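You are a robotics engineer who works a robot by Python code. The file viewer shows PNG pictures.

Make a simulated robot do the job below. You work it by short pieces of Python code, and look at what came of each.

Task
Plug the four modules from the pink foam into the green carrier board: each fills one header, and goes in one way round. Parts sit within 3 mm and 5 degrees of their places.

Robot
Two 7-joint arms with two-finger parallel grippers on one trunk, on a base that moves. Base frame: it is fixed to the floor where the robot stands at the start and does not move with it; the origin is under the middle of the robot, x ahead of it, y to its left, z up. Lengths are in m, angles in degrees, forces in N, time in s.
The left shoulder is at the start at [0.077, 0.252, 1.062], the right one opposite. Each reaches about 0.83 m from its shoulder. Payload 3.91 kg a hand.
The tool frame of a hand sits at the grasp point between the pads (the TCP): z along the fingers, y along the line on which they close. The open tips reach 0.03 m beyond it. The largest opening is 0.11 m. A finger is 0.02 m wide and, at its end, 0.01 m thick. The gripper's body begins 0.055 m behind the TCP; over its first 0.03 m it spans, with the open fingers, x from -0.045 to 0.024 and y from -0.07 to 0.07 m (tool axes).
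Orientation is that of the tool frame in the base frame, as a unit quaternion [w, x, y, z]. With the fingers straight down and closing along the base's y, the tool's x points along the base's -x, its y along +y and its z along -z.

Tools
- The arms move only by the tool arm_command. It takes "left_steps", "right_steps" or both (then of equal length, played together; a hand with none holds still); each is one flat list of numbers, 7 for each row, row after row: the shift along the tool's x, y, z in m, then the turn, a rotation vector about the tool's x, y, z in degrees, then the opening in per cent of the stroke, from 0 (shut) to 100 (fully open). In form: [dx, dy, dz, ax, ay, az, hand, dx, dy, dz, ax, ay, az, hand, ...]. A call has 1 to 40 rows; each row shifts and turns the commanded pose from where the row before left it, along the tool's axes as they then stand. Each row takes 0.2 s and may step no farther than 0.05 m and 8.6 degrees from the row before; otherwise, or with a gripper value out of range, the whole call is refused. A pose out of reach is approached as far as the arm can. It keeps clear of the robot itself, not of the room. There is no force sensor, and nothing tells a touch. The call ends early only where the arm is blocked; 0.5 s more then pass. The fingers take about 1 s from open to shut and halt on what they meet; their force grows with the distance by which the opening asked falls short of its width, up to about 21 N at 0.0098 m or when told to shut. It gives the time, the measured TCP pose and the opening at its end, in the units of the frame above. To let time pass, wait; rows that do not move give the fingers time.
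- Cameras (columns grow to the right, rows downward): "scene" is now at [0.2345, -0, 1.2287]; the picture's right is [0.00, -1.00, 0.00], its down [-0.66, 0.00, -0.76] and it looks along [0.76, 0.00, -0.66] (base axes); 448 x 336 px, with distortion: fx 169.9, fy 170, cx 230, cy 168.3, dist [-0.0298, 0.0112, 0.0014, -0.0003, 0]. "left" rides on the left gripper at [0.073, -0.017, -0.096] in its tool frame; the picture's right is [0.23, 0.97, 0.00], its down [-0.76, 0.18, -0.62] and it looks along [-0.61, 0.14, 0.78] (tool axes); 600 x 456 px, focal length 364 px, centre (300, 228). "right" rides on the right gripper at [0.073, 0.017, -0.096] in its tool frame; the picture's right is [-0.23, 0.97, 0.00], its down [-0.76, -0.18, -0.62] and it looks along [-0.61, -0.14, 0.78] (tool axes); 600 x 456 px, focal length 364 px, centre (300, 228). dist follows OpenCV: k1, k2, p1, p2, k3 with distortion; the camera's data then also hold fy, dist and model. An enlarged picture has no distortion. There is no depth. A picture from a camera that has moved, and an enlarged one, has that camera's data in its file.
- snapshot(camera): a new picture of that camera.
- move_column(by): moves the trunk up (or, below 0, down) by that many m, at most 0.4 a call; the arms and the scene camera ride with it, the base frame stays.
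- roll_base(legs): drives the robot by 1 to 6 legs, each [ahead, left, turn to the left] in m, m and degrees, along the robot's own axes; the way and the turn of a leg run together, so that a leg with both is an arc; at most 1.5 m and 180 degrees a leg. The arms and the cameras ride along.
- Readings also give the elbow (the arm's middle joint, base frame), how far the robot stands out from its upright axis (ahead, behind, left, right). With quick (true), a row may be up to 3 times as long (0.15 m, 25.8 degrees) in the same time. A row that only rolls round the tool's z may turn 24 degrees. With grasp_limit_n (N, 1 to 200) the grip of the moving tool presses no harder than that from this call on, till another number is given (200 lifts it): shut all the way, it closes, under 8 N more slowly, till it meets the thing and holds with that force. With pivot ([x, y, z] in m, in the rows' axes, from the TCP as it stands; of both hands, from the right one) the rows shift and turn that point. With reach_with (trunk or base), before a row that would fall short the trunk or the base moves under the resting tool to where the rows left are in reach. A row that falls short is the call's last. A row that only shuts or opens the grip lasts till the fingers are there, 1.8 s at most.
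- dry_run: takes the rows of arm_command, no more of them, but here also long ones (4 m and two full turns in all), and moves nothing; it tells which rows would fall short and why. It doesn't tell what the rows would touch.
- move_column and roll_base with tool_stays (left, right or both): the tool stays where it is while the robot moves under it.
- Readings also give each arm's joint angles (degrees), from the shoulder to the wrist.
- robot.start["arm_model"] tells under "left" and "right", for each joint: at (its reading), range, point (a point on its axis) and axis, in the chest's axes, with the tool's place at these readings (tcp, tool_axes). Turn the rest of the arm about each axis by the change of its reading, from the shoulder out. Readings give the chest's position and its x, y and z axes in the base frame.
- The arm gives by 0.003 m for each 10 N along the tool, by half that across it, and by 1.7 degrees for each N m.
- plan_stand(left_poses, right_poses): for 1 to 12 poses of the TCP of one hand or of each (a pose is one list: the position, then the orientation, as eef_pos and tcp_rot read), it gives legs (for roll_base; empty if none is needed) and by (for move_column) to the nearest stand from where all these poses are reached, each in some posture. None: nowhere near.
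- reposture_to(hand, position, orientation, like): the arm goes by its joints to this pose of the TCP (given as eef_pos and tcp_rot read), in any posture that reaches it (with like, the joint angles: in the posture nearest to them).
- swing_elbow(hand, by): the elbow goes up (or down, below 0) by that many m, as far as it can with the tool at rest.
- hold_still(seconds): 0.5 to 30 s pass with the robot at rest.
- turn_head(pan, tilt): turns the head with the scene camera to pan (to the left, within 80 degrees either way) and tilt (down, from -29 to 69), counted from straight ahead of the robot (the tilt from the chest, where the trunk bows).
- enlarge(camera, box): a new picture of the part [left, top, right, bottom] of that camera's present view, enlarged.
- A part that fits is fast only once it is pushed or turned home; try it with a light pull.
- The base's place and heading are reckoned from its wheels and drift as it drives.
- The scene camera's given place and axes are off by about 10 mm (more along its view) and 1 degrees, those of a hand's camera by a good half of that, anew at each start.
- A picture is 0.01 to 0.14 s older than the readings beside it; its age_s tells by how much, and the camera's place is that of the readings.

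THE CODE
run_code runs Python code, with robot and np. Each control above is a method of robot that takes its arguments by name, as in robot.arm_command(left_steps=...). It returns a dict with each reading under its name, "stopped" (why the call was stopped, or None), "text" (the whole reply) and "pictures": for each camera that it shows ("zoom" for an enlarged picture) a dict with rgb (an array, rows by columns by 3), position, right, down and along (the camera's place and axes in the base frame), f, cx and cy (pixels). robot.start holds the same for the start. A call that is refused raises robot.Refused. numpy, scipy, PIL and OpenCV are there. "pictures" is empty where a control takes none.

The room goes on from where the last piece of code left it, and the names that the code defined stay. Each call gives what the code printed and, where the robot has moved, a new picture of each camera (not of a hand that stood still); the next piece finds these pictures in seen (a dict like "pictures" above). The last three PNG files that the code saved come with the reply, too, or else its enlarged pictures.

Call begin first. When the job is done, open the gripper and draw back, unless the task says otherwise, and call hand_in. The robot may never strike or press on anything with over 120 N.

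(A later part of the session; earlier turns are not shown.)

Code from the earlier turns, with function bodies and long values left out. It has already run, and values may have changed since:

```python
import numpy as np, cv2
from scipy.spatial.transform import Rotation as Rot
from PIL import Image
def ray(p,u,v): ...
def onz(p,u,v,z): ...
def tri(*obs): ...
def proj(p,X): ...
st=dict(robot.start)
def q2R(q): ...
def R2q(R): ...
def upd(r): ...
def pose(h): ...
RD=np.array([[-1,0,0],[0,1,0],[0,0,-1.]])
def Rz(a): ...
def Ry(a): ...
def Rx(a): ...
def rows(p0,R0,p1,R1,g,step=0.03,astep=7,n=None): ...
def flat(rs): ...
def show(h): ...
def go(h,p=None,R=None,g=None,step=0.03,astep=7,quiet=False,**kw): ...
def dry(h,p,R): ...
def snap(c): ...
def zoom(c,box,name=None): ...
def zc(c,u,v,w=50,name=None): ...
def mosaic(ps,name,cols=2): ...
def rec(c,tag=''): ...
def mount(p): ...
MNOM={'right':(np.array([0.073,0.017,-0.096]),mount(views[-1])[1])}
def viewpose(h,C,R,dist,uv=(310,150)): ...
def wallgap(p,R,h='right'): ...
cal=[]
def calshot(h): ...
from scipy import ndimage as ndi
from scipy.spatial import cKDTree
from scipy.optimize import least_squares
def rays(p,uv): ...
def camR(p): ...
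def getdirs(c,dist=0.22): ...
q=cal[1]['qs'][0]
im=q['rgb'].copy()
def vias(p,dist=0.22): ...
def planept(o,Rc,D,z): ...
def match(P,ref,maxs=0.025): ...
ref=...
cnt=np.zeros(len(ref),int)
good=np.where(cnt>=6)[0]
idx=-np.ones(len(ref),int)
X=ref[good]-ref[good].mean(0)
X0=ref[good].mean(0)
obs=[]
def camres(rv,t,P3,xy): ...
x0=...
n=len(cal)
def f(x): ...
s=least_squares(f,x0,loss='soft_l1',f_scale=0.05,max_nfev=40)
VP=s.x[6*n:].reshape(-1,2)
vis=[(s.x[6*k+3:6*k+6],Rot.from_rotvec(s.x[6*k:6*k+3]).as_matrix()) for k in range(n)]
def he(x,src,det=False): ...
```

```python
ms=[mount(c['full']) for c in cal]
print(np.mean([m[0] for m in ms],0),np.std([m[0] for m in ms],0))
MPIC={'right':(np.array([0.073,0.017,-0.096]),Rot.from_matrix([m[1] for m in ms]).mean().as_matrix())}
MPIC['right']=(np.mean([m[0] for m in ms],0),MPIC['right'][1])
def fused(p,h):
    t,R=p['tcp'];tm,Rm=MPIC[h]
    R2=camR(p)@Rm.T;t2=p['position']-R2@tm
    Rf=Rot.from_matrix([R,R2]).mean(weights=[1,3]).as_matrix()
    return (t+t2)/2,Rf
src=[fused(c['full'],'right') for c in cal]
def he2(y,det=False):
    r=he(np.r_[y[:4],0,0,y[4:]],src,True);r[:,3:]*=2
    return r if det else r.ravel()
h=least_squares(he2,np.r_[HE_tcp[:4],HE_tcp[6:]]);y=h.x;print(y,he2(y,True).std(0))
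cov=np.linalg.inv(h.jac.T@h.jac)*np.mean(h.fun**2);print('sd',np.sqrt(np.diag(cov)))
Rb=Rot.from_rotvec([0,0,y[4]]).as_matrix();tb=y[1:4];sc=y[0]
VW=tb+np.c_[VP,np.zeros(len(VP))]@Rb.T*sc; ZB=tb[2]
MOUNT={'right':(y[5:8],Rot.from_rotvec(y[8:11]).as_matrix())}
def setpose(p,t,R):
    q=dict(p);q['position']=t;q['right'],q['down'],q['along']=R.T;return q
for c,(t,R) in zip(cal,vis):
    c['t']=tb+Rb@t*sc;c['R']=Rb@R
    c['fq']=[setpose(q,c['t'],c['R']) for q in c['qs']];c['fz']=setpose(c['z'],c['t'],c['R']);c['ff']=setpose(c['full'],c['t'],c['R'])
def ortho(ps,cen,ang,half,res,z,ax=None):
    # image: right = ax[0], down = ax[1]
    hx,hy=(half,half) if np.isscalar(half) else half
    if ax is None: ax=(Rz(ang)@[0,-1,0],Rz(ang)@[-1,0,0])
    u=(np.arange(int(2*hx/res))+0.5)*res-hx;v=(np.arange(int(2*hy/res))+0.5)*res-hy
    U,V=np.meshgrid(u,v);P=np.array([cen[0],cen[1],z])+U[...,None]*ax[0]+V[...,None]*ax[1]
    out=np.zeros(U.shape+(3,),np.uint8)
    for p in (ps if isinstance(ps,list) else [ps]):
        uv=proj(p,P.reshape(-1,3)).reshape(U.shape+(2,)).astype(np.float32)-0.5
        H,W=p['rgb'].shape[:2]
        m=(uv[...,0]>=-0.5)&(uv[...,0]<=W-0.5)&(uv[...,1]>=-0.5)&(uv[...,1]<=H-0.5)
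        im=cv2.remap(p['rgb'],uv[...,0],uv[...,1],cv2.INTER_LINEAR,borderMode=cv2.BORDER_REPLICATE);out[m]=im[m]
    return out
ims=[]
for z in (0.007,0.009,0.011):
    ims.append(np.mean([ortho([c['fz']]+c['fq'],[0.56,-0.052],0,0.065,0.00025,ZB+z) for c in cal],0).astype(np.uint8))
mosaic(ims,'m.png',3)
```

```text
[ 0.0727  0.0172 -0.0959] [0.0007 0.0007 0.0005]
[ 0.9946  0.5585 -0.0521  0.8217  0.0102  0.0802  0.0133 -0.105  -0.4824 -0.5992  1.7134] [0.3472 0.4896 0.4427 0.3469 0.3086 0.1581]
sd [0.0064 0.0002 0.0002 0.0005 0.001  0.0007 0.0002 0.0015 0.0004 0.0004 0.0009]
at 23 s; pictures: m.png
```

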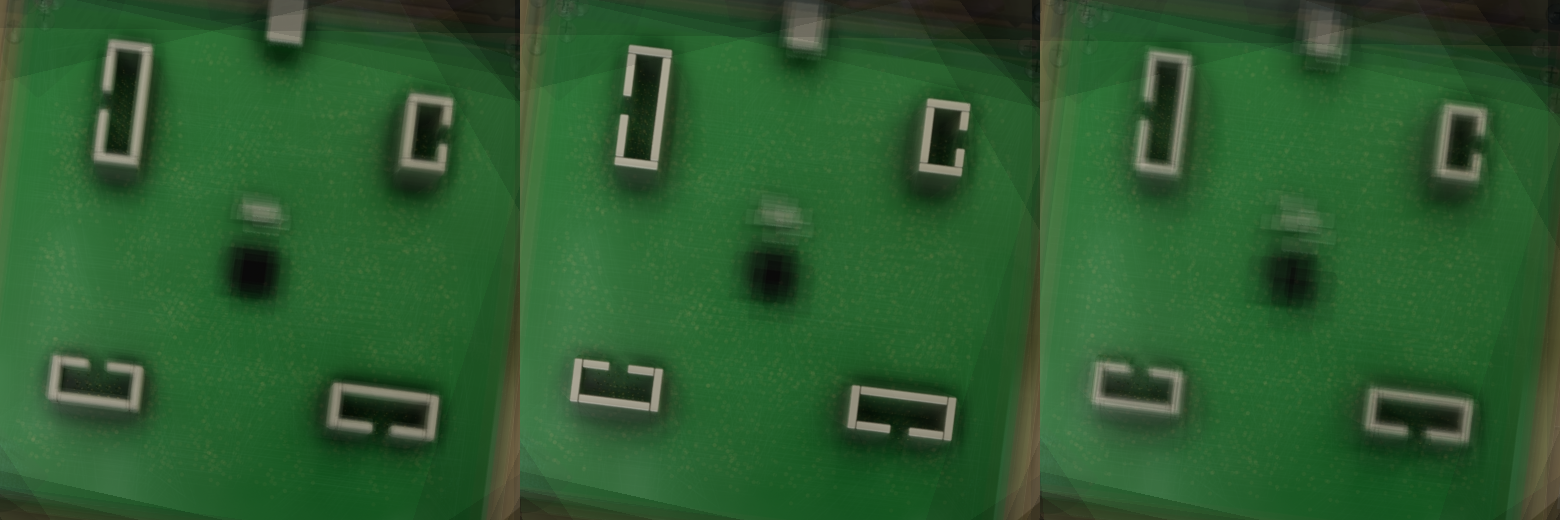

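```python
def px2(u,v): return np.array([0.56+(260-v)*0.00025,-0.052+(260-u)*0.00025])
HC={9:px2(644-520,107),4:px2(945-520,137),5:px2(617-520,385),7:px2(902-520,413)}
print(HC)
print(np.degrees(np.arctan2(*(HC[5]-HC[7]))),np.degrees(np.arctan2(*(HC[9]-HC[4]))))
def medo(cen,ang,half,res,z): return np.median([ortho([c['fz']]+c['fq'],cen,ang,half,res,z) for c in cal],0).astype(np.uint8)
for dz in (0.0084,0.0087,0.009,0.0093,0.0096):
    a=np.array([ortho([c['fz']]+c['fq'],HC[7],-6,0.018,0.0001,ZB+dz)[...,0] for c in cal],float).mean(0)
    print(dz,(np.gradient(a)[0]**2+np.gradient(a)[1]**2).mean())
HO={k:medo(HC[k],-6,0.018,0.00006,ZB+0.009) for k in HC}
mosaic([HO[k] for k in (9,4,5,7)],'m.png',2)
```

```text
{9: array([ 0.5983, -0.018 ]), 4: array([ 0.5908, -0.0932]), 5: array([ 0.5288, -0.0112]), 7: array([ 0.5218, -0.0825])}
5.61105227254407 5.6917458422869425
0.0084 24.864483403583073
0.0087 27.470961953435037
0.009 22.182506577116015
0.0093 16.21543170613984
0.0096 12.68706501371853
at 23 s; pictures: m.png
```

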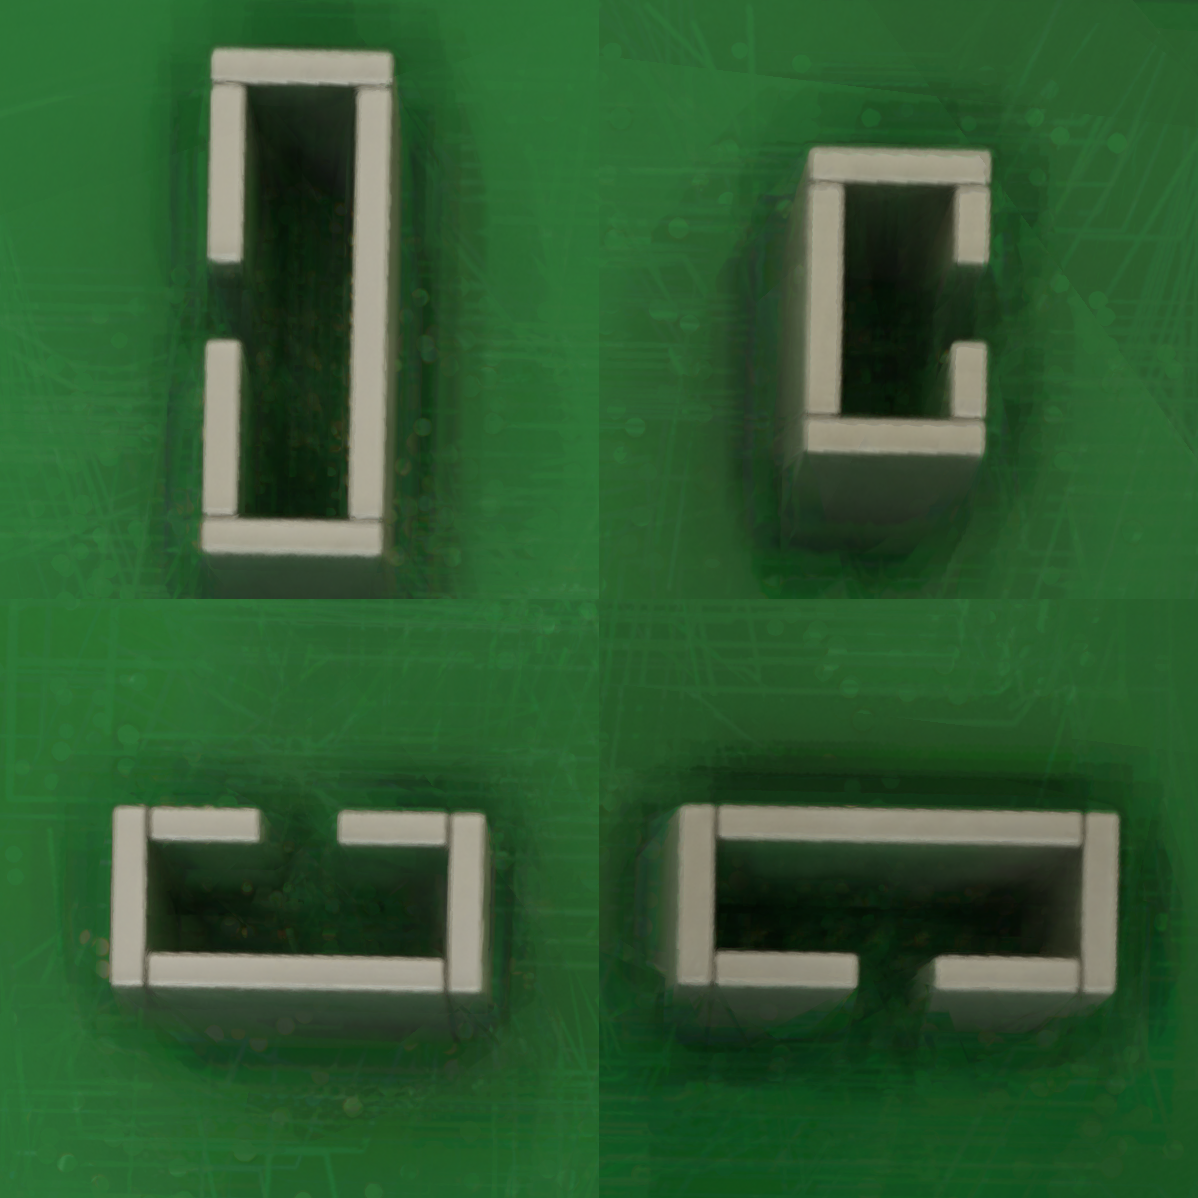

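```python
ZH=ZB+0.00865
HA=-7.2
for k in HC:
    res=0.00005;im=medo(HC[k],HA,0.018,res,ZH)
    m=(im[...,0]>140).astype(np.uint8);m=cv2.morphologyEx(m,cv2.MORPH_OPEN,np.ones((5,5)))
    pts=np.argwhere(m)[:,::-1].astype(np.float32)+0.5
    (cx,cy),(w,hh),a=cv2.minAreaRect(pts);n0=im.shape[0]/2
    HC[k]=(np.r_[HC[k],0]+Rz(HA)@[0,-1,0]*(cx*res-0.018)+Rz(HA)@[-1,0,0]*(cy*res-0.018))[:2]
    c0=int(cx);r0=int(cy)
    pr=im[r0-60 if k in(4,9) else r0,:,0];pc=im[:,c0-70 if k in(5,7) else c0,0]
    if k in (4,9): pr=im[r0-80,:,0]
    print(k,HC[k],(w+1)*res*1000,(hh+1)*res*1000,a,np.where(np.diff((pr>120).astype(int)))[0]*res*1000,np.where(np.diff((pc>120).astype(int)))[0]*res*1000)
# pin pitch
ims=[ortho(cal[j]['fq'],HC[9],HA,0.018,0.00006,ZB+dz) for j in (8,) for dz in (0.0,0.001)]
mosaic(ims,'m.png',2)
```

```text
9 [ 0.5984 -0.0178] 30.200000000000003 10.8 90.0 [12.3 14.4 21.1 23.2] [ 2.75  4.75 30.95 33.  ]
4 [ 0.5909 -0.0932] 10.749998474121096 18.149996948242187 -0.0 [12.5  14.55 21.35 23.35] [ 8.7  10.6  24.95 26.9 ]
5 [ 0.5288 -0.0111] 10.749998474121096 22.199996948242188 90.0 [ 6.6   8.65 26.85 28.9 ] [12.45 14.5  21.25 23.3 ]
7 [ 0.5218 -0.0825] 26.049993896484377 10.599998474121094 0.0 [ 4.85  6.8  29.15 31.1 ] [12.45 14.4  21.2  23.25]
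at 23 s; pictures: m.png
```

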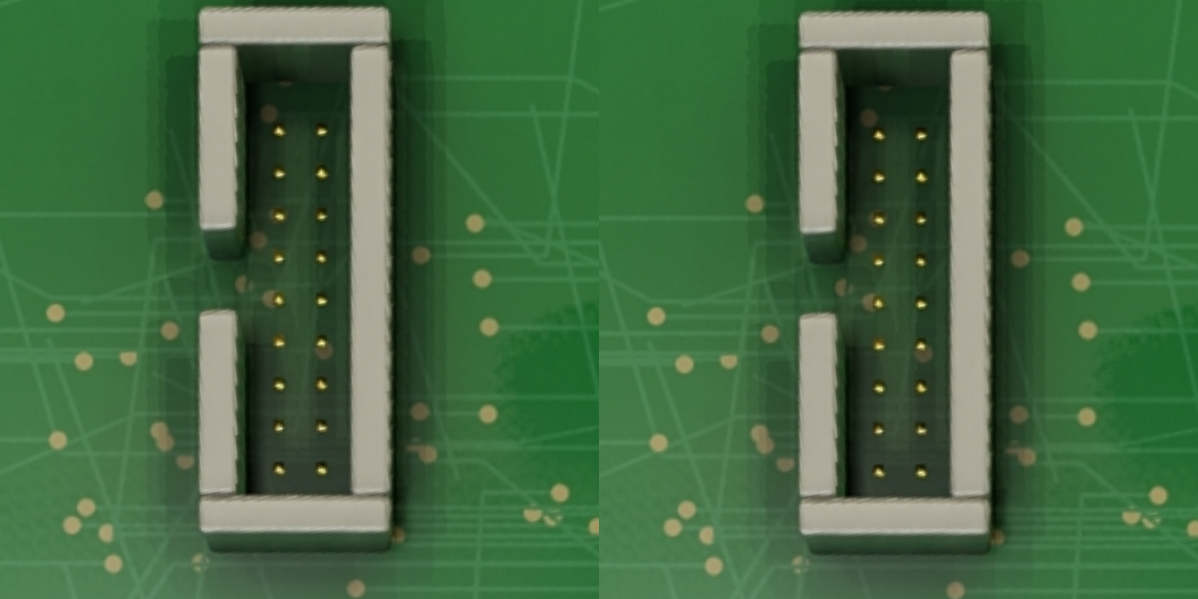

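```python
def crop(p,X,w=40,s=5):
    u,v=proj(p,X);M=np.array([[s,0,-(u-w)*s+s/2-0.5],[0,s,-(v-w)*s+s/2-0.5]])
    return cv2.warpAffine(p['rgb'],M,(2*w*s,2*w*s),flags=cv2.INTER_CUBIC)
mosaic([crop(c['ff'],[0.565,0.052,0.818],48,4) for c in cal],'m.png',4)
mosaic([crop(c['ff'],[0.66,-0.085,0.815],32,5) for c in cal],'m2.png',4)
```

```text
at 23 s; pictures: m.png, m2.png
```

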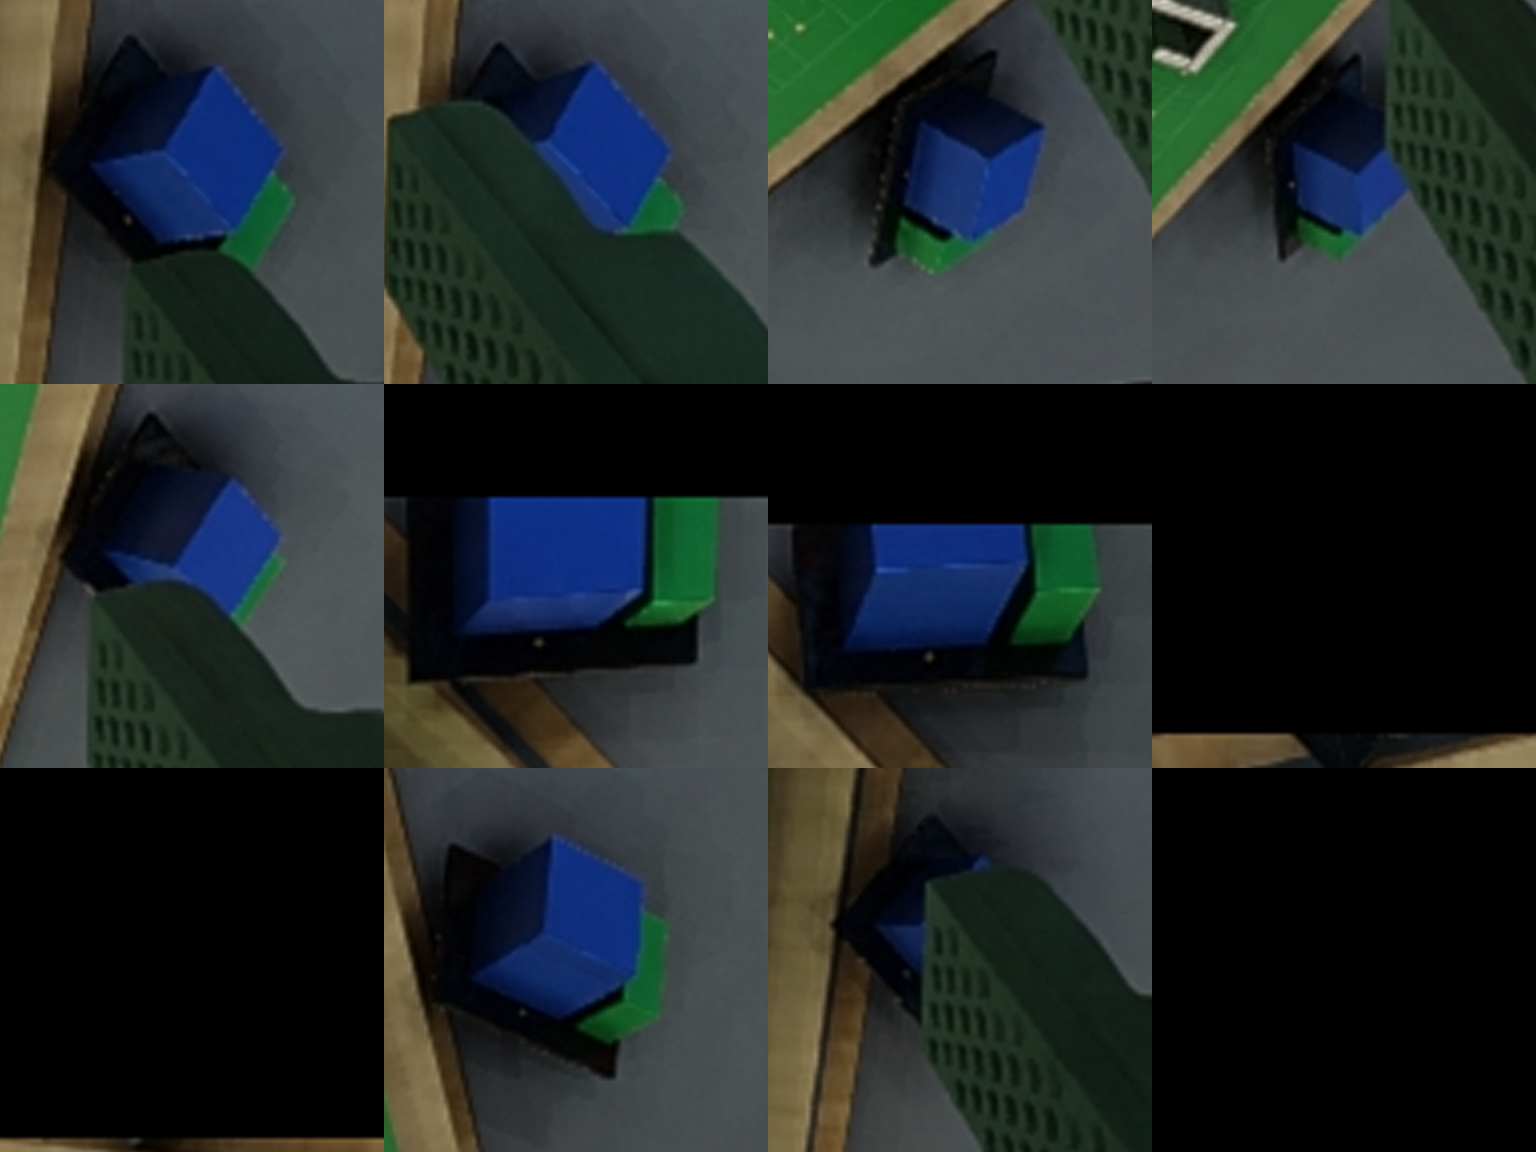

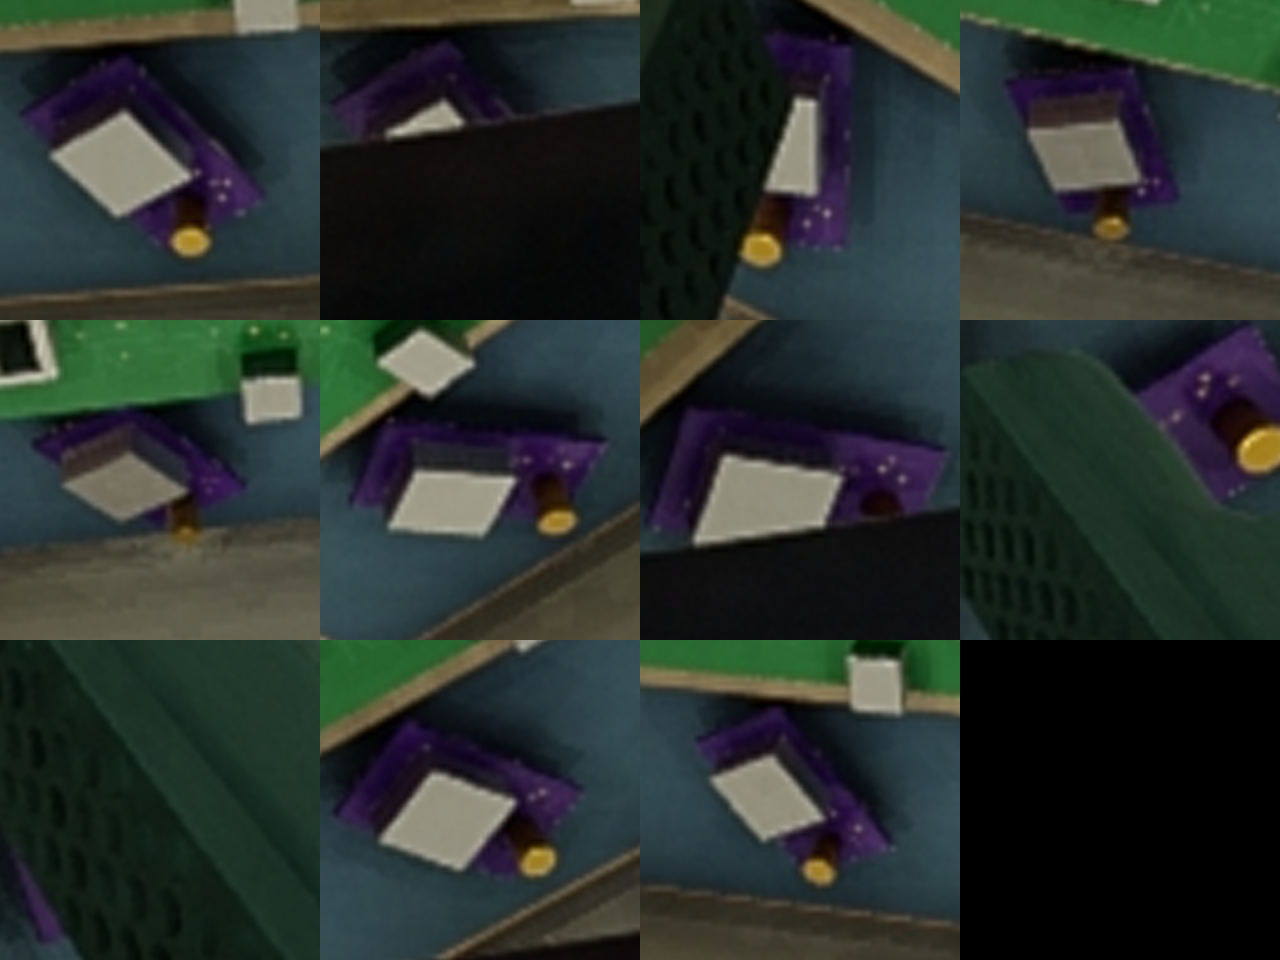

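```python
VT=cKDTree(VW[:,:2])
def camest(p,h):
    t,R=fused(p,h);tm,Rm=MOUNT[h];return t+R@tm,R@Rm
def locate(h,p,t,R,verbose=True,first=False):
    q=setpose(p,t,R);uv=proj(q,VW);dep=(VW-t)@R[:,2]
    m=(uv[:,0]>5)&(uv[:,0]<595)&(uv[:,1]>5)&(uv[:,1]<310)&(dep>0)
    if m.sum()<12: return None
    lo=np.clip(uv[m].min(0)-8,0,None);hi=np.minimum(uv[m].max(0)+8,[600,330])
    w=60;hh=w*456/600
    nx=int(np.ceil((hi[0]-lo[0])/(2*w)));ny=int(np.ceil((hi[1]-lo[1])/(2*hh)))
    while nx*ny>9:
        w+=10;hh=w*456/600;nx=int(np.ceil((hi[0]-lo[0])/(2*w)));ny=int(np.ceil((hi[1]-lo[1])/(2*hh)))
    D=[];tiles=[]
    for i in range(nx):
        for j in range(ny):
            cx=np.clip(lo[0]+w*(2*i+1),w,600-w);cy=np.clip(lo[1]+hh*(2*j+1),hh+1,455-hh)
            k=m&(np.abs(uv[:,0]-cx)<w)&(np.abs(uv[:,1]-cy)<hh)
            if k.sum()<2: continue
            z=zc(h,cx,cy,w);tiles.append(z);v=vias(z,np.median(dep[k]))
            if len(v): D.append(rays(z,v)@camR(z))
    if not D: return None
    D=np.vstack(D);xy=D[:,:2]/D[:,2:]
    # image-space voting
    Pc=(VW[m]-t)@R;pr=Pc[:,:2]/Pc[:,2:];best=(0,None);mx=0.09 if first else 0.02
    T=cKDTree(xy)
    for ang in ((0,-.7,.7,-1.4,1.4) if first else (0,)):
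      for s_ in ((1,.98,1.02,.96,1.04,.94,1.06) if first else (1,)):
        c=pr.mean(0);Q=(pr-c)@Rz(ang)[:2,:2].T*s_+c
        dd=(xy[None]-Q[:,None]).reshape(-1,2);dd=dd[np.abs(dd).max(1)<mx]
        nb=int(2*mx/0.001);H,xe,ye=np.histogram2d(dd[:,0],dd[:,1],bins=nb,range=[[-mx,mx]]*2)
        H=ndi.uniform_filter(H,3);i,j=np.unravel_index(H.argmax(),H.shape)
        if H.max()>best[0]: best=(H.max(),Q+[xe[i]+0.0005,ye[j]+0.0005])
    Q=best[1];x=np.r_[Rot.from_matrix(R).as_rotvec(),t];V=VW[m]
    if Q is None: return None
    for th in (0.004,0.003,0.002,0.0015,0.001,0.0006,0.0004):
        d,i=T.query(Q);ok=d<th
        if ok.sum()<8: print('locate failed');return None
        s=least_squares(lambda x:camres(x[:3],x[3:],V[ok],xy[i[ok]]),x,loss='cauchy',f_scale=th/4);x=s.x
        Pc=(V-x[3:])@Rot.from_rotvec(x[:3]).as_matrix();Q=Pc[:,:2]/Pc[:,2:]
    t2,R2=x[3:],Rot.from_rotvec(x[:3]).as_matrix()
    if verbose: print(h,'located n=%d/%d rms=%.3fpx'%(ok.sum(),len(xy),364*np.sqrt(np.mean(s.fun**2))),'dt(mm)',((t2-t)*1000).round(2),'dr',Rot.from_matrix(R2@R.T).as_rotvec(degrees=True).round(2))
    if ok.sum()<0.4*len(xy): return None
    return t2,R2
def look(h,loc=True,**kw):
    p=rec(h);t,R=camest(p,h);p['est']=(t,R);p['loc']=False
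    if loc:
        r=locate(h,p,t,R,**kw)
        if r is not None: t,R=r;p['loc']=True
    q=setpose(p,t,R);q['t'],q['R']=t,R;q['raw']=p;return q
def zat(q,X,w=50):
    u,v=proj(q,X);hh=w*456/600
    z=zc(q['cam'],np.clip(u,w,600-w),np.clip(v,hh+1,455-hh),w);return setpose(z,q['t'],q['R'])
MNOM['right']=MOUNT['right']
def gam(p,g=0.6):
    im=p['rgb'] if isinstance(p,dict) else p
    return ((im/255.)**g*255).astype(np.uint8)
Crel=np.array([0.567,0.055,0.818])
RV=[]
for yaw,tilt,d,uv in [(0,5,0.20,(370,150)),(40,-25,0.23,(370,150)),(-50,-10,0.21,(300,100))]:
    R=Rz(yaw)@Ry(tilt)@RD;p=viewpose('right',Crel,R,d,uv);print(p,wallgap(p,R));dry('right',p,R)
```

```text
[0.5597 0.0245 0.8898] (np.float64(0.077), np.float64(0.848))
every row is in reach
[ 0.5377 -0.0128  0.8945] (np.float64(0.099), np.float64(0.855))
every row is in reach
[0.5657 0.0589 0.912 ] (np.float64(0.07), np.float64(0.871))
every row is in reach
at 23 s; pictures: scene
```

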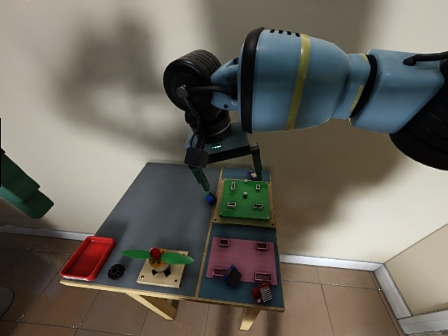

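```python
RV=[]
for yaw,tilt,d,uv in [(0,5,0.215,(370,150)),(40,-25,0.25,(370,150)),(-50,-10,0.21,(300,100))]:
    R=Rz(yaw)@Ry(tilt)@RD;p=viewpose('right',Crel,R,d,uv);go('right',p,R)
    q=look('right');RV.append(zat(q,Crel))
mosaic([gam(z) for z in RV],'m.png',3)
```

```text
right t 23.8 pos [0.5538 0.0235 0.903 ] rot(vs down) [ 0.11  4.93 -0.22] open 0.1102 J [127.9, 3.1, -93.5, 67.3, -79.1, 91.6, -116.1] stopped None
right located n=157/169 rms=0.015px dt(mm) [ 0.89 -0.33 -0.36] dr [0.05 0.04 0.03]
right t 25.8 pos [ 0.527  -0.0246  0.9085] rot(vs down) [ 39.83 -25.41  -0.11] open 0.1102 J [129.9, 26.8, -94.8, 108.1, -101.9, 67.9, -135.0] stopped None
right located n=171/186 rms=0.020px dt(mm) [-0.56 -0.74 -1.36] dr [ 0.02  0.01 -0.02]
right t 28.7 pos [0.5629 0.0586 0.9101] rot(vs down) [-49.81  -9.89  -0.34] open 0.1102 J [129.3, -5.3, -93.0, 63.4, -91.0, 94.7, -62.0] stopped None
right located n=144/160 rms=0.013px dt(mm) [0.3  0.5  0.12] dr [0.02 0.18 0.09]
at 29 s; pictures: scene, right, m.png
```

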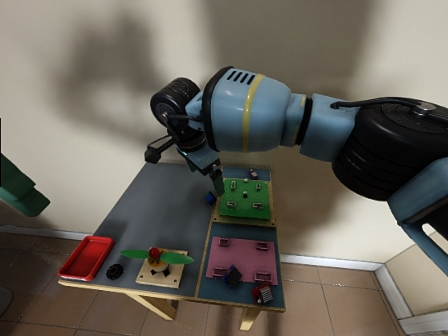

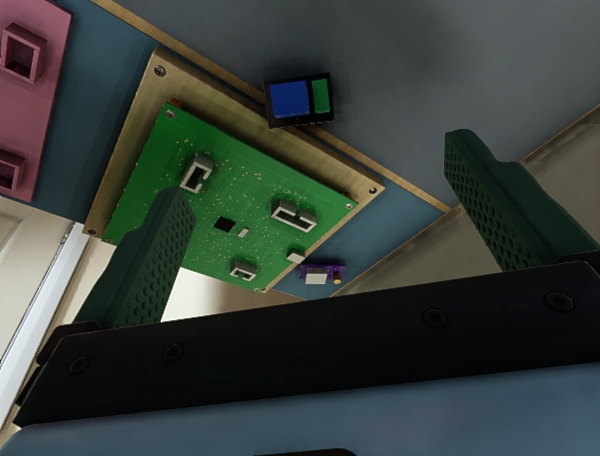

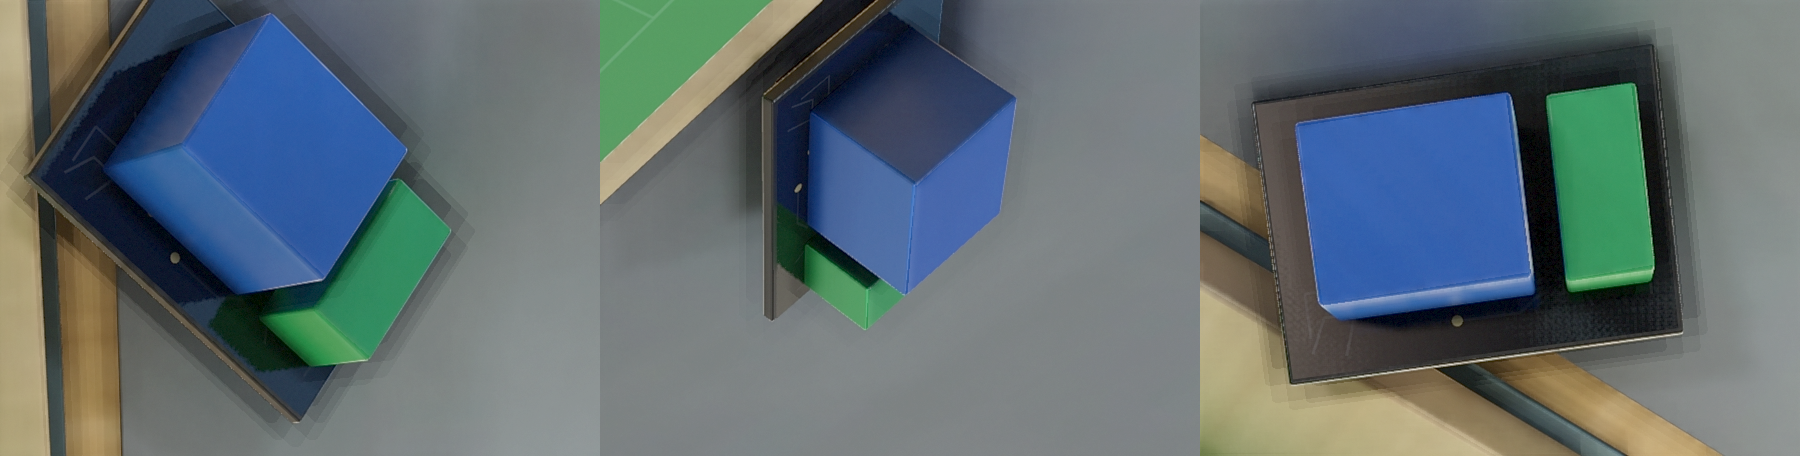

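```python
def T3(V,*uvs):
    X,e=tri(*[(v,u[0],u[1]) for v,u in zip(V,uvs) if u is not None]);print(X,(e*1000).round(2));return X
a=T3(RV,(270,13),(416,97),(97,124));b=T3(RV,(407,151),(400,212),(309,93));c_=T3(RV,(325,279),(306,294),(331,274));d=T3(RV,(182,144),(316,184),(119,303))
e1=T3(RV,(31,176),(175,100),(92,381));e2=T3(RV,(302,421),(174,319),(482,331))
def unit(v): return v/np.linalg.norm(v)
def frame(ex,ey):
    U,_,Vt=np.linalg.svd(np.c_[unit(ex),unit(ey),unit(np.cross(ex,ey))]);return U@Vt
Fr=frame(b-a+c_-d+e2-e1,a-d+b-c_);Or=(a+b+c_+d)/4;print(Fr,Or, np.degrees(np.arccos(Fr[2,2])))
for X in (a,b,c_,d,e1,e2): print((Fr.T@(X-Or)*1000).round(2))
def onplane(p,u,v,O,n):
    o,dd=ray(p,u,v);return o+dd*((O-o)@n)/(dd@n)
for uv in ((53,102),(453,45)):
    X=onplane(RV[2],*uv,e1,Fr[:,2]);print(X,(Fr.T@(X-Or)*1000).round(2))
```

```text
[0.547  0.055  0.8161] [0.08 0.05 0.06]
[0.5622 0.0659 0.8162] [0.11 0.09 0.03]
[0.5692 0.0562 0.8252] [0.03 0.1  0.07]
[0.5539 0.0452 0.8253] [0.04 0.03 0.02]
[0.5573 0.0315 0.8164] [0.17 0.18 0.02]
[0.5877 0.0533 0.8166] [0.13 0.18 0.12]
[[ 0.8128 -0.4625 -0.3541]
 [ 0.5825  0.6481  0.4906]
 [ 0.0026 -0.605   0.7962]] [0.5581 0.0556 0.8207] 37.23036655658046
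[-9.34  7.53 -0.02]
[9.34 7.54 0.02]
[ 9.44 -7.48 -0.07]
[-9.44 -7.58  0.07]
[-14.72 -12.58 -15.01]
[ 22.71 -12.68 -14.92]
[0.5454 0.0479 0.801 ] [-14.81  12.88 -15.01]
[0.576  0.0697 0.8011] [ 22.72  12.8  -15.01]
at 29 s; pictures: none, as the robot has not moved
```

```python
Cpur=np.array([0.662,-0.083,0.812])
PV=[]
go('right',[0.56,0.0,0.93],Rz(-45)@Ry(-10)@RD)
for yaw,tilt,d,uv in [(-50,-10,0.22,(300,200)),(0,-5,0.21,(300,200)),(45,-10,0.22,(300,200))]:
    R=Rz(yaw)@Ry(tilt)@RD;p=viewpose('right',Cpur,R,d,uv);print(p,wallgap(p,R))
    assert wallgap(p,R)[0]>0.02 and wallgap(p,R)[1]>0.85
    go('right',p,R)
    q=look('right');PV.append(zat(q,Cpur))
mosaic([gam(z) for z in PV],'m.png',3)
```

```text
right t 29.7 pos [ 0.5621 -0.0011  0.9293] rot(vs down) [-45.   -10.14   0.1 ] open 0.1102 J [130.5, 5.9, -92.5, 76.6, -90.7, 94.6, -64.9] stopped None
[ 0.6379 -0.0336  0.8807] (np.float64(-0.014), np.float64(0.839))
Traceback (most recent call last):
  File "code23", line 6, in <module>
    assert wallgap(p,R)[0]>0.02 and wallgap(p,R)[1]>0.85
           ^^^^^^^^^^^^^^^^^^^^^^^^^^^^^^^^^^^^^^^^^^^^^
AssertionError
at 30 s; pictures: scene, right
```

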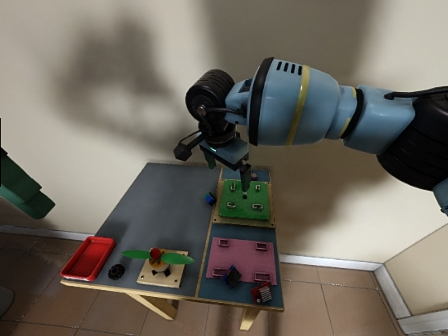

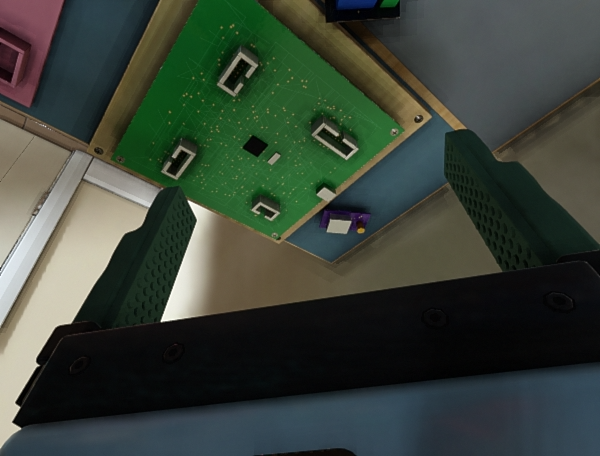

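```python
PV=[];q=look('right');PV.append(zat(q,Cpur))
for yaw,tilt,d,uv in [(0,0,0.235,(300,230)),(45,-5,0.26,(330,240))]:
    R=Rz(yaw)@Ry(tilt)@RD;p=viewpose('right',Cpur,R,d,uv);print(p,wallgap(p,R))
    assert wallgap(p,R)[0]>0.015 and wallgap(p,R)[1]>0.845
    go('right',p,R)
    q=look('right');PV.append(zat(q,Cpur))
mosaic([gam(z) for z in PV],'m.png',3)
```

```text
right located n=176/191 rms=0.013px dt(mm) [ 0.02  0.26 -0.26] dr [0.04 0.05 0.03]
[ 0.5981 -0.0645  0.8899] (np.float64(0.047), np.float64(0.848))
right t 31.4 pos [ 0.5976 -0.063   0.8902] rot(vs down) [0.12 0.23 0.34] open 0.1102 J [124.2, 14.5, -90.3, 71.5, -87.9, 90.6, -123.2] stopped None
right located n=132/145 rms=0.017px dt(mm) [-0.06 -0.99  0.41] dr [ 0.01  0.02 -0.09]
[ 0.5924 -0.1496  0.896 ] (np.float64(0.003), np.float64(0.854))
Traceback (most recent call last):
  File "code24", line 4, in <module>
    assert wallgap(p,R)[0]>0.015 and wallgap(p,R)[1]>0.845
           ^^^^^^^^^^^^^^^^^^^^^^^^^^^^^^^^^^^^^^^^^^^^^^^
AssertionError
at 31 s; pictures: scene, right, 153_zoom.png, 154_zoom.png, 155_zoom.png
```

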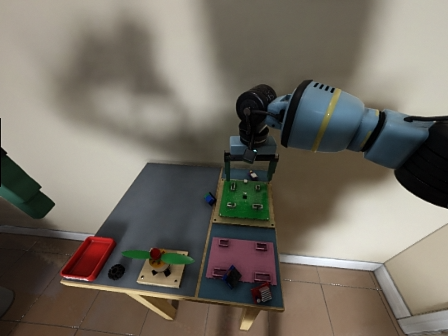

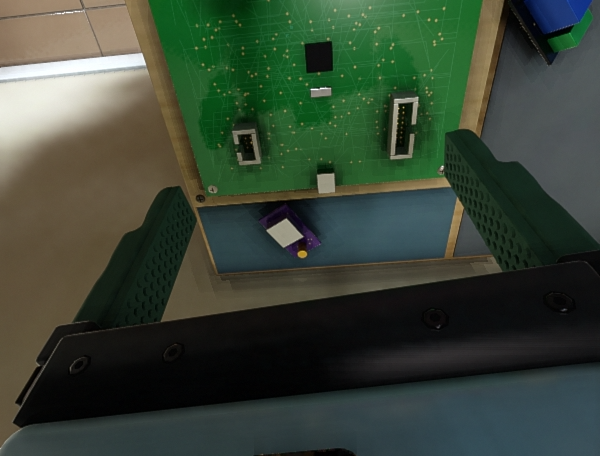

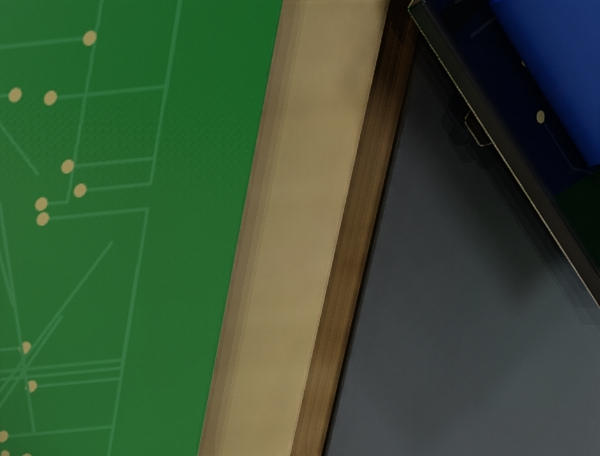

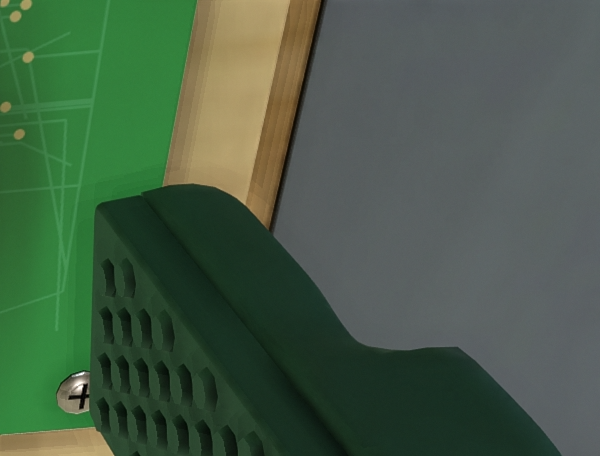

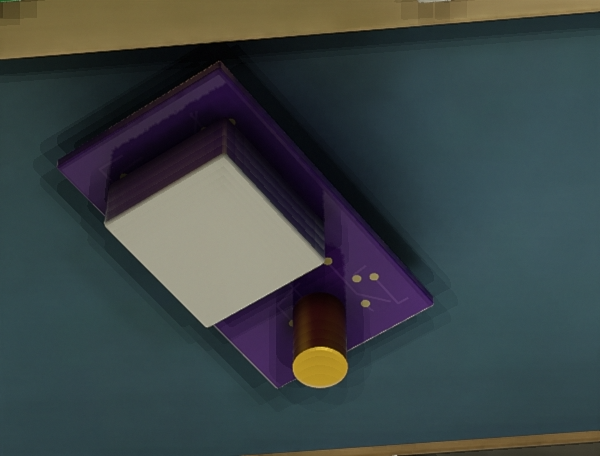

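```python
R=Rz(30)@Ry(-8)@RD;p=viewpose('right',Cpur,R,0.26,(300,240));print(p,wallgap(p,R))
assert wallgap(p,R)[0]>0.015 and wallgap(p,R)[1]>0.845
go('right',p,R)
q=look('right');PV.append(zat(q,Cpur))
mosaic([gam(z) for z in PV],'m.png',3)
```

```text
[ 0.5667 -0.1114  0.8921] (np.float64(0.049), np.float64(0.85))
right t 32.8 pos [ 0.5664 -0.1137  0.8923] rot(vs down) [30.12 -8.26 -0.2 ] open 0.1102 J [123.9, 29.3, -89.5, 93.3, -93.2, 84.6, -145.9] stopped None
right located n=156/203 rms=0.022px dt(mm) [-0.27  0.69 -0.15] dr [-0.02  0.01 -0.05]
at 33 s; pictures: scene, right, m.png
```

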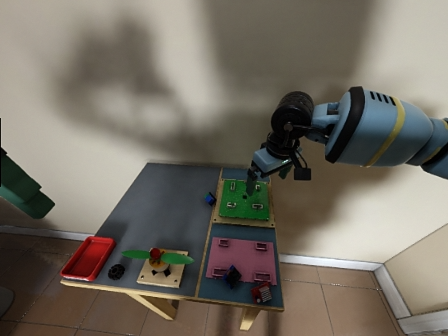

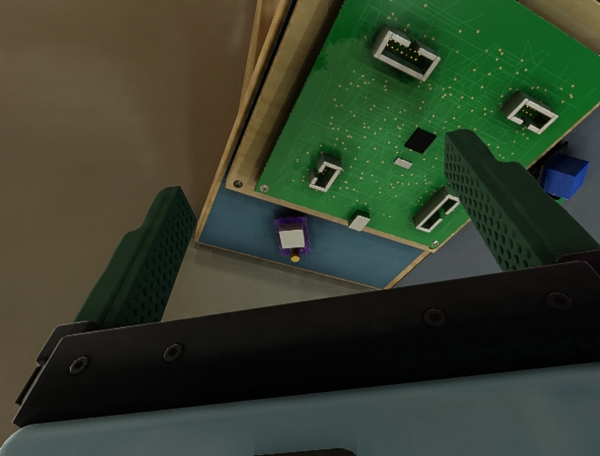

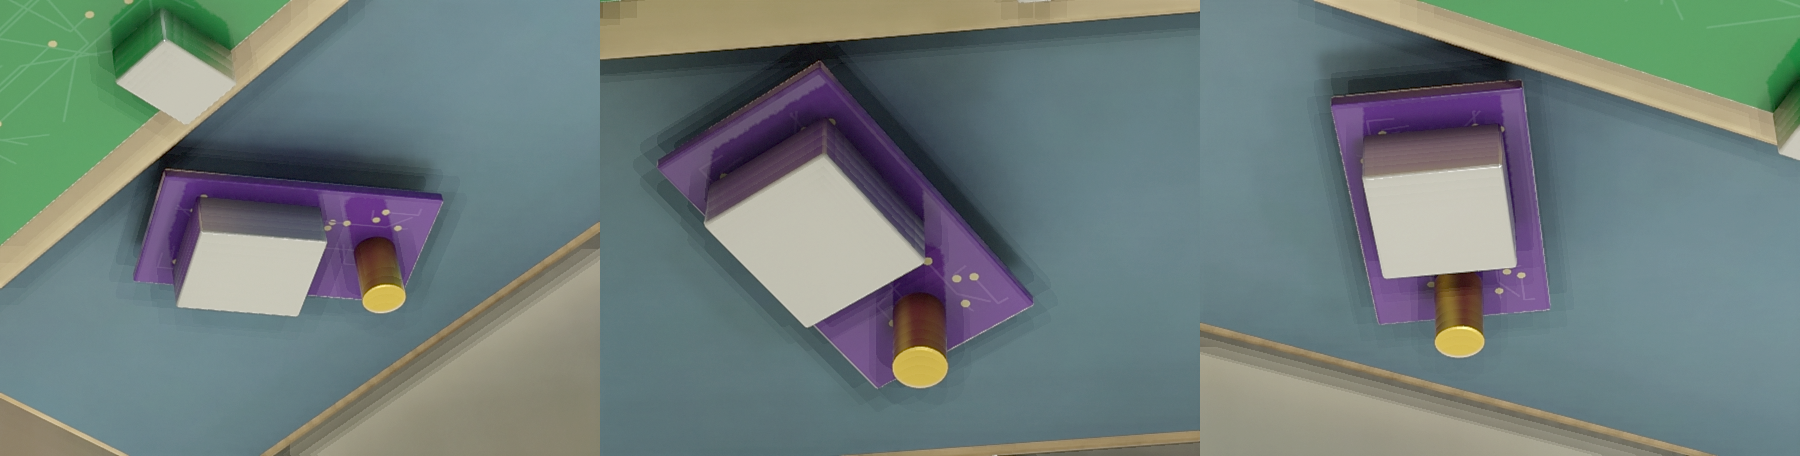

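```python
a=T3(PV,(200,232),(225,153),(302,165));b=T3(PV,(327,240),(326,262),(316,266));c_=T3(PV,(298,316),(207,327),(183,278));d=T3(PV,(176,306),(104,223),(163,178))
A=T3(PV,(165,177),(221,69),(323,88));B=T3(PV,(443,200),(433,306),(350,308));C_=T3(PV,None,(279,388),(179,324));D=T3(PV,(134,280),(58,167),(131,105));an=T3(PV,(384,298),(320,367),(259,341))
Fp=frame(B-A+C_-D,A-D+B-C_);Op=(a+b+c_+d)/4;print(Fp,Op,np.degrees(np.arctan2(Fp[1,0],Fp[0,0])))
for X in (a,b,c_,d,A,B,C_,D,an): print((Fp.T@(X-Op)*1000).round(2))
Cred=np.array([0.335,-0.065,0.812]);Cblu=np.array([0.362,-0.01,0.82])
for yaw,tilt,d,uv in [(0,20,0.23,(320,150)),(45,0,0.23,(320,150)),(-60,0,0.23,(320,150)),(-150,0,0.23,(320,150))]:
    R=Rz(yaw)@Ry(tilt)@RD;p=viewpose('right',(Cred+Cblu)/2,R,d,uv);print(p,wallgap(p,R))
```

```text
[ 0.6472 -0.0875  0.8165] [0.07 0.13 0.08]
[ 0.6638 -0.0804  0.8161] [0.13 0.1  0.04]
[ 0.6701 -0.095   0.8161] [0.02 0.08 0.06]
[ 0.6536 -0.1019  0.8163] [0.03 0.1  0.13]
[ 0.6415 -0.0866  0.8096] [0.07 0.14 0.08]
[ 0.6781 -0.071   0.8093] [0.08 0.2  0.13]
[ 0.687  -0.0908  0.809 ] [0.04 0.04]
[ 0.6504 -0.1067  0.8091] [0.08 0.07 0.06]
[ 0.6762 -0.0837  0.8186] [0.05 0.04 0.02]
[[ 0.9158 -0.4014  0.0116]
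 [ 0.4016  0.9157 -0.0126]
 [-0.0056  0.0162  0.9999]] [ 0.6587 -0.0912  0.8162] 23.67707904222749
[-8.99  8.01  0.06]
[ 9.03  7.82 -0.24]
[ 8.93 -8.05  0.07]
[-8.96 -7.78  0.11]
[-13.86  10.96  -6.9 ]
[25.94 10.55 -6.99]
[ 26.19 -11.16  -6.9 ]
[-13.76 -10.94  -6.99]
[19.02 -0.16  2.5 ]
[ 0.3616 -0.0408  0.9182] (np.float64(0.209), np.float64(0.878))
[ 0.3349 -0.0558  0.9165] (np.float64(0.269), np.float64(0.875))
[ 0.3343 -0.0196  0.9165] (np.float64(0.274), np.float64(0.875))
[ 0.3664 -0.0233  0.9165] (np.float64(0.235), np.float64(0.875))
at 33 s; pictures: none, as the robot has not moved
```

```python
go('right',[0.48,-0.06,0.94],Rz(30)@RD)
EV=[];BV=[]
for yaw,tilt,d,uv in [(40,0,0.23,(320,150)),(0,20,0.23,(320,150)),(-60,0,0.23,(320,150))]:
    R=Rz(yaw)@Ry(tilt)@RD;p=viewpose('right',(Cred+Cblu)/2,R,d,uv)
    go('right',p,R)
    if st['stopped']: break
    q=look('right');EV.append(zat(q,Cred,60));BV.append(zat(q,Cblu,60))
mosaic([gam(z) for z in EV+BV],'m.png',3)
```

```text
right t 34.0 pos [ 0.481  -0.0591  0.94  ] rot(vs down) [29.66  0.28 -0.16] open 0.1102 J [129.1, 22.7, -87.3, 101.1, -82.6, 94.2, -130.7] stopped None
right t 35.5 pos [ 0.333  -0.055   0.9173] rot(vs down) [40.13 -0.25  0.03] open 0.1102 J [129.3, 23.5, -86.5, 129.8, -81.3, 90.6, -113.7] stopped None
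right located n=13/27 rms=0.006px dt(mm) [ 0.36  0.71 -0.04] dr [ 0.01 -0.04 -0.02]
right t 37.4 pos [ 0.3623 -0.0402  0.918 ] rot(vs down) [-0.38 20.28 -0.18] open 0.1102 J [126.5, 21.5, -88.2, 111.0, -64.9, 91.9, -89.4] stopped None
right t 39.5 pos [ 0.3342 -0.0192  0.916 ] rot(vs down) [-60.     0.36  -0.07] open 0.1102 J [140.3, 16.8, -95.9, 125.0, -76.3, 79.6, -14.0] stopped None
right located n=13/46 rms=0.022px dt(mm) [-0.07  0.91 -0.45] dr [-0.1   0.    0.14]
at 39 s; pictures: scene, right, m.png
```

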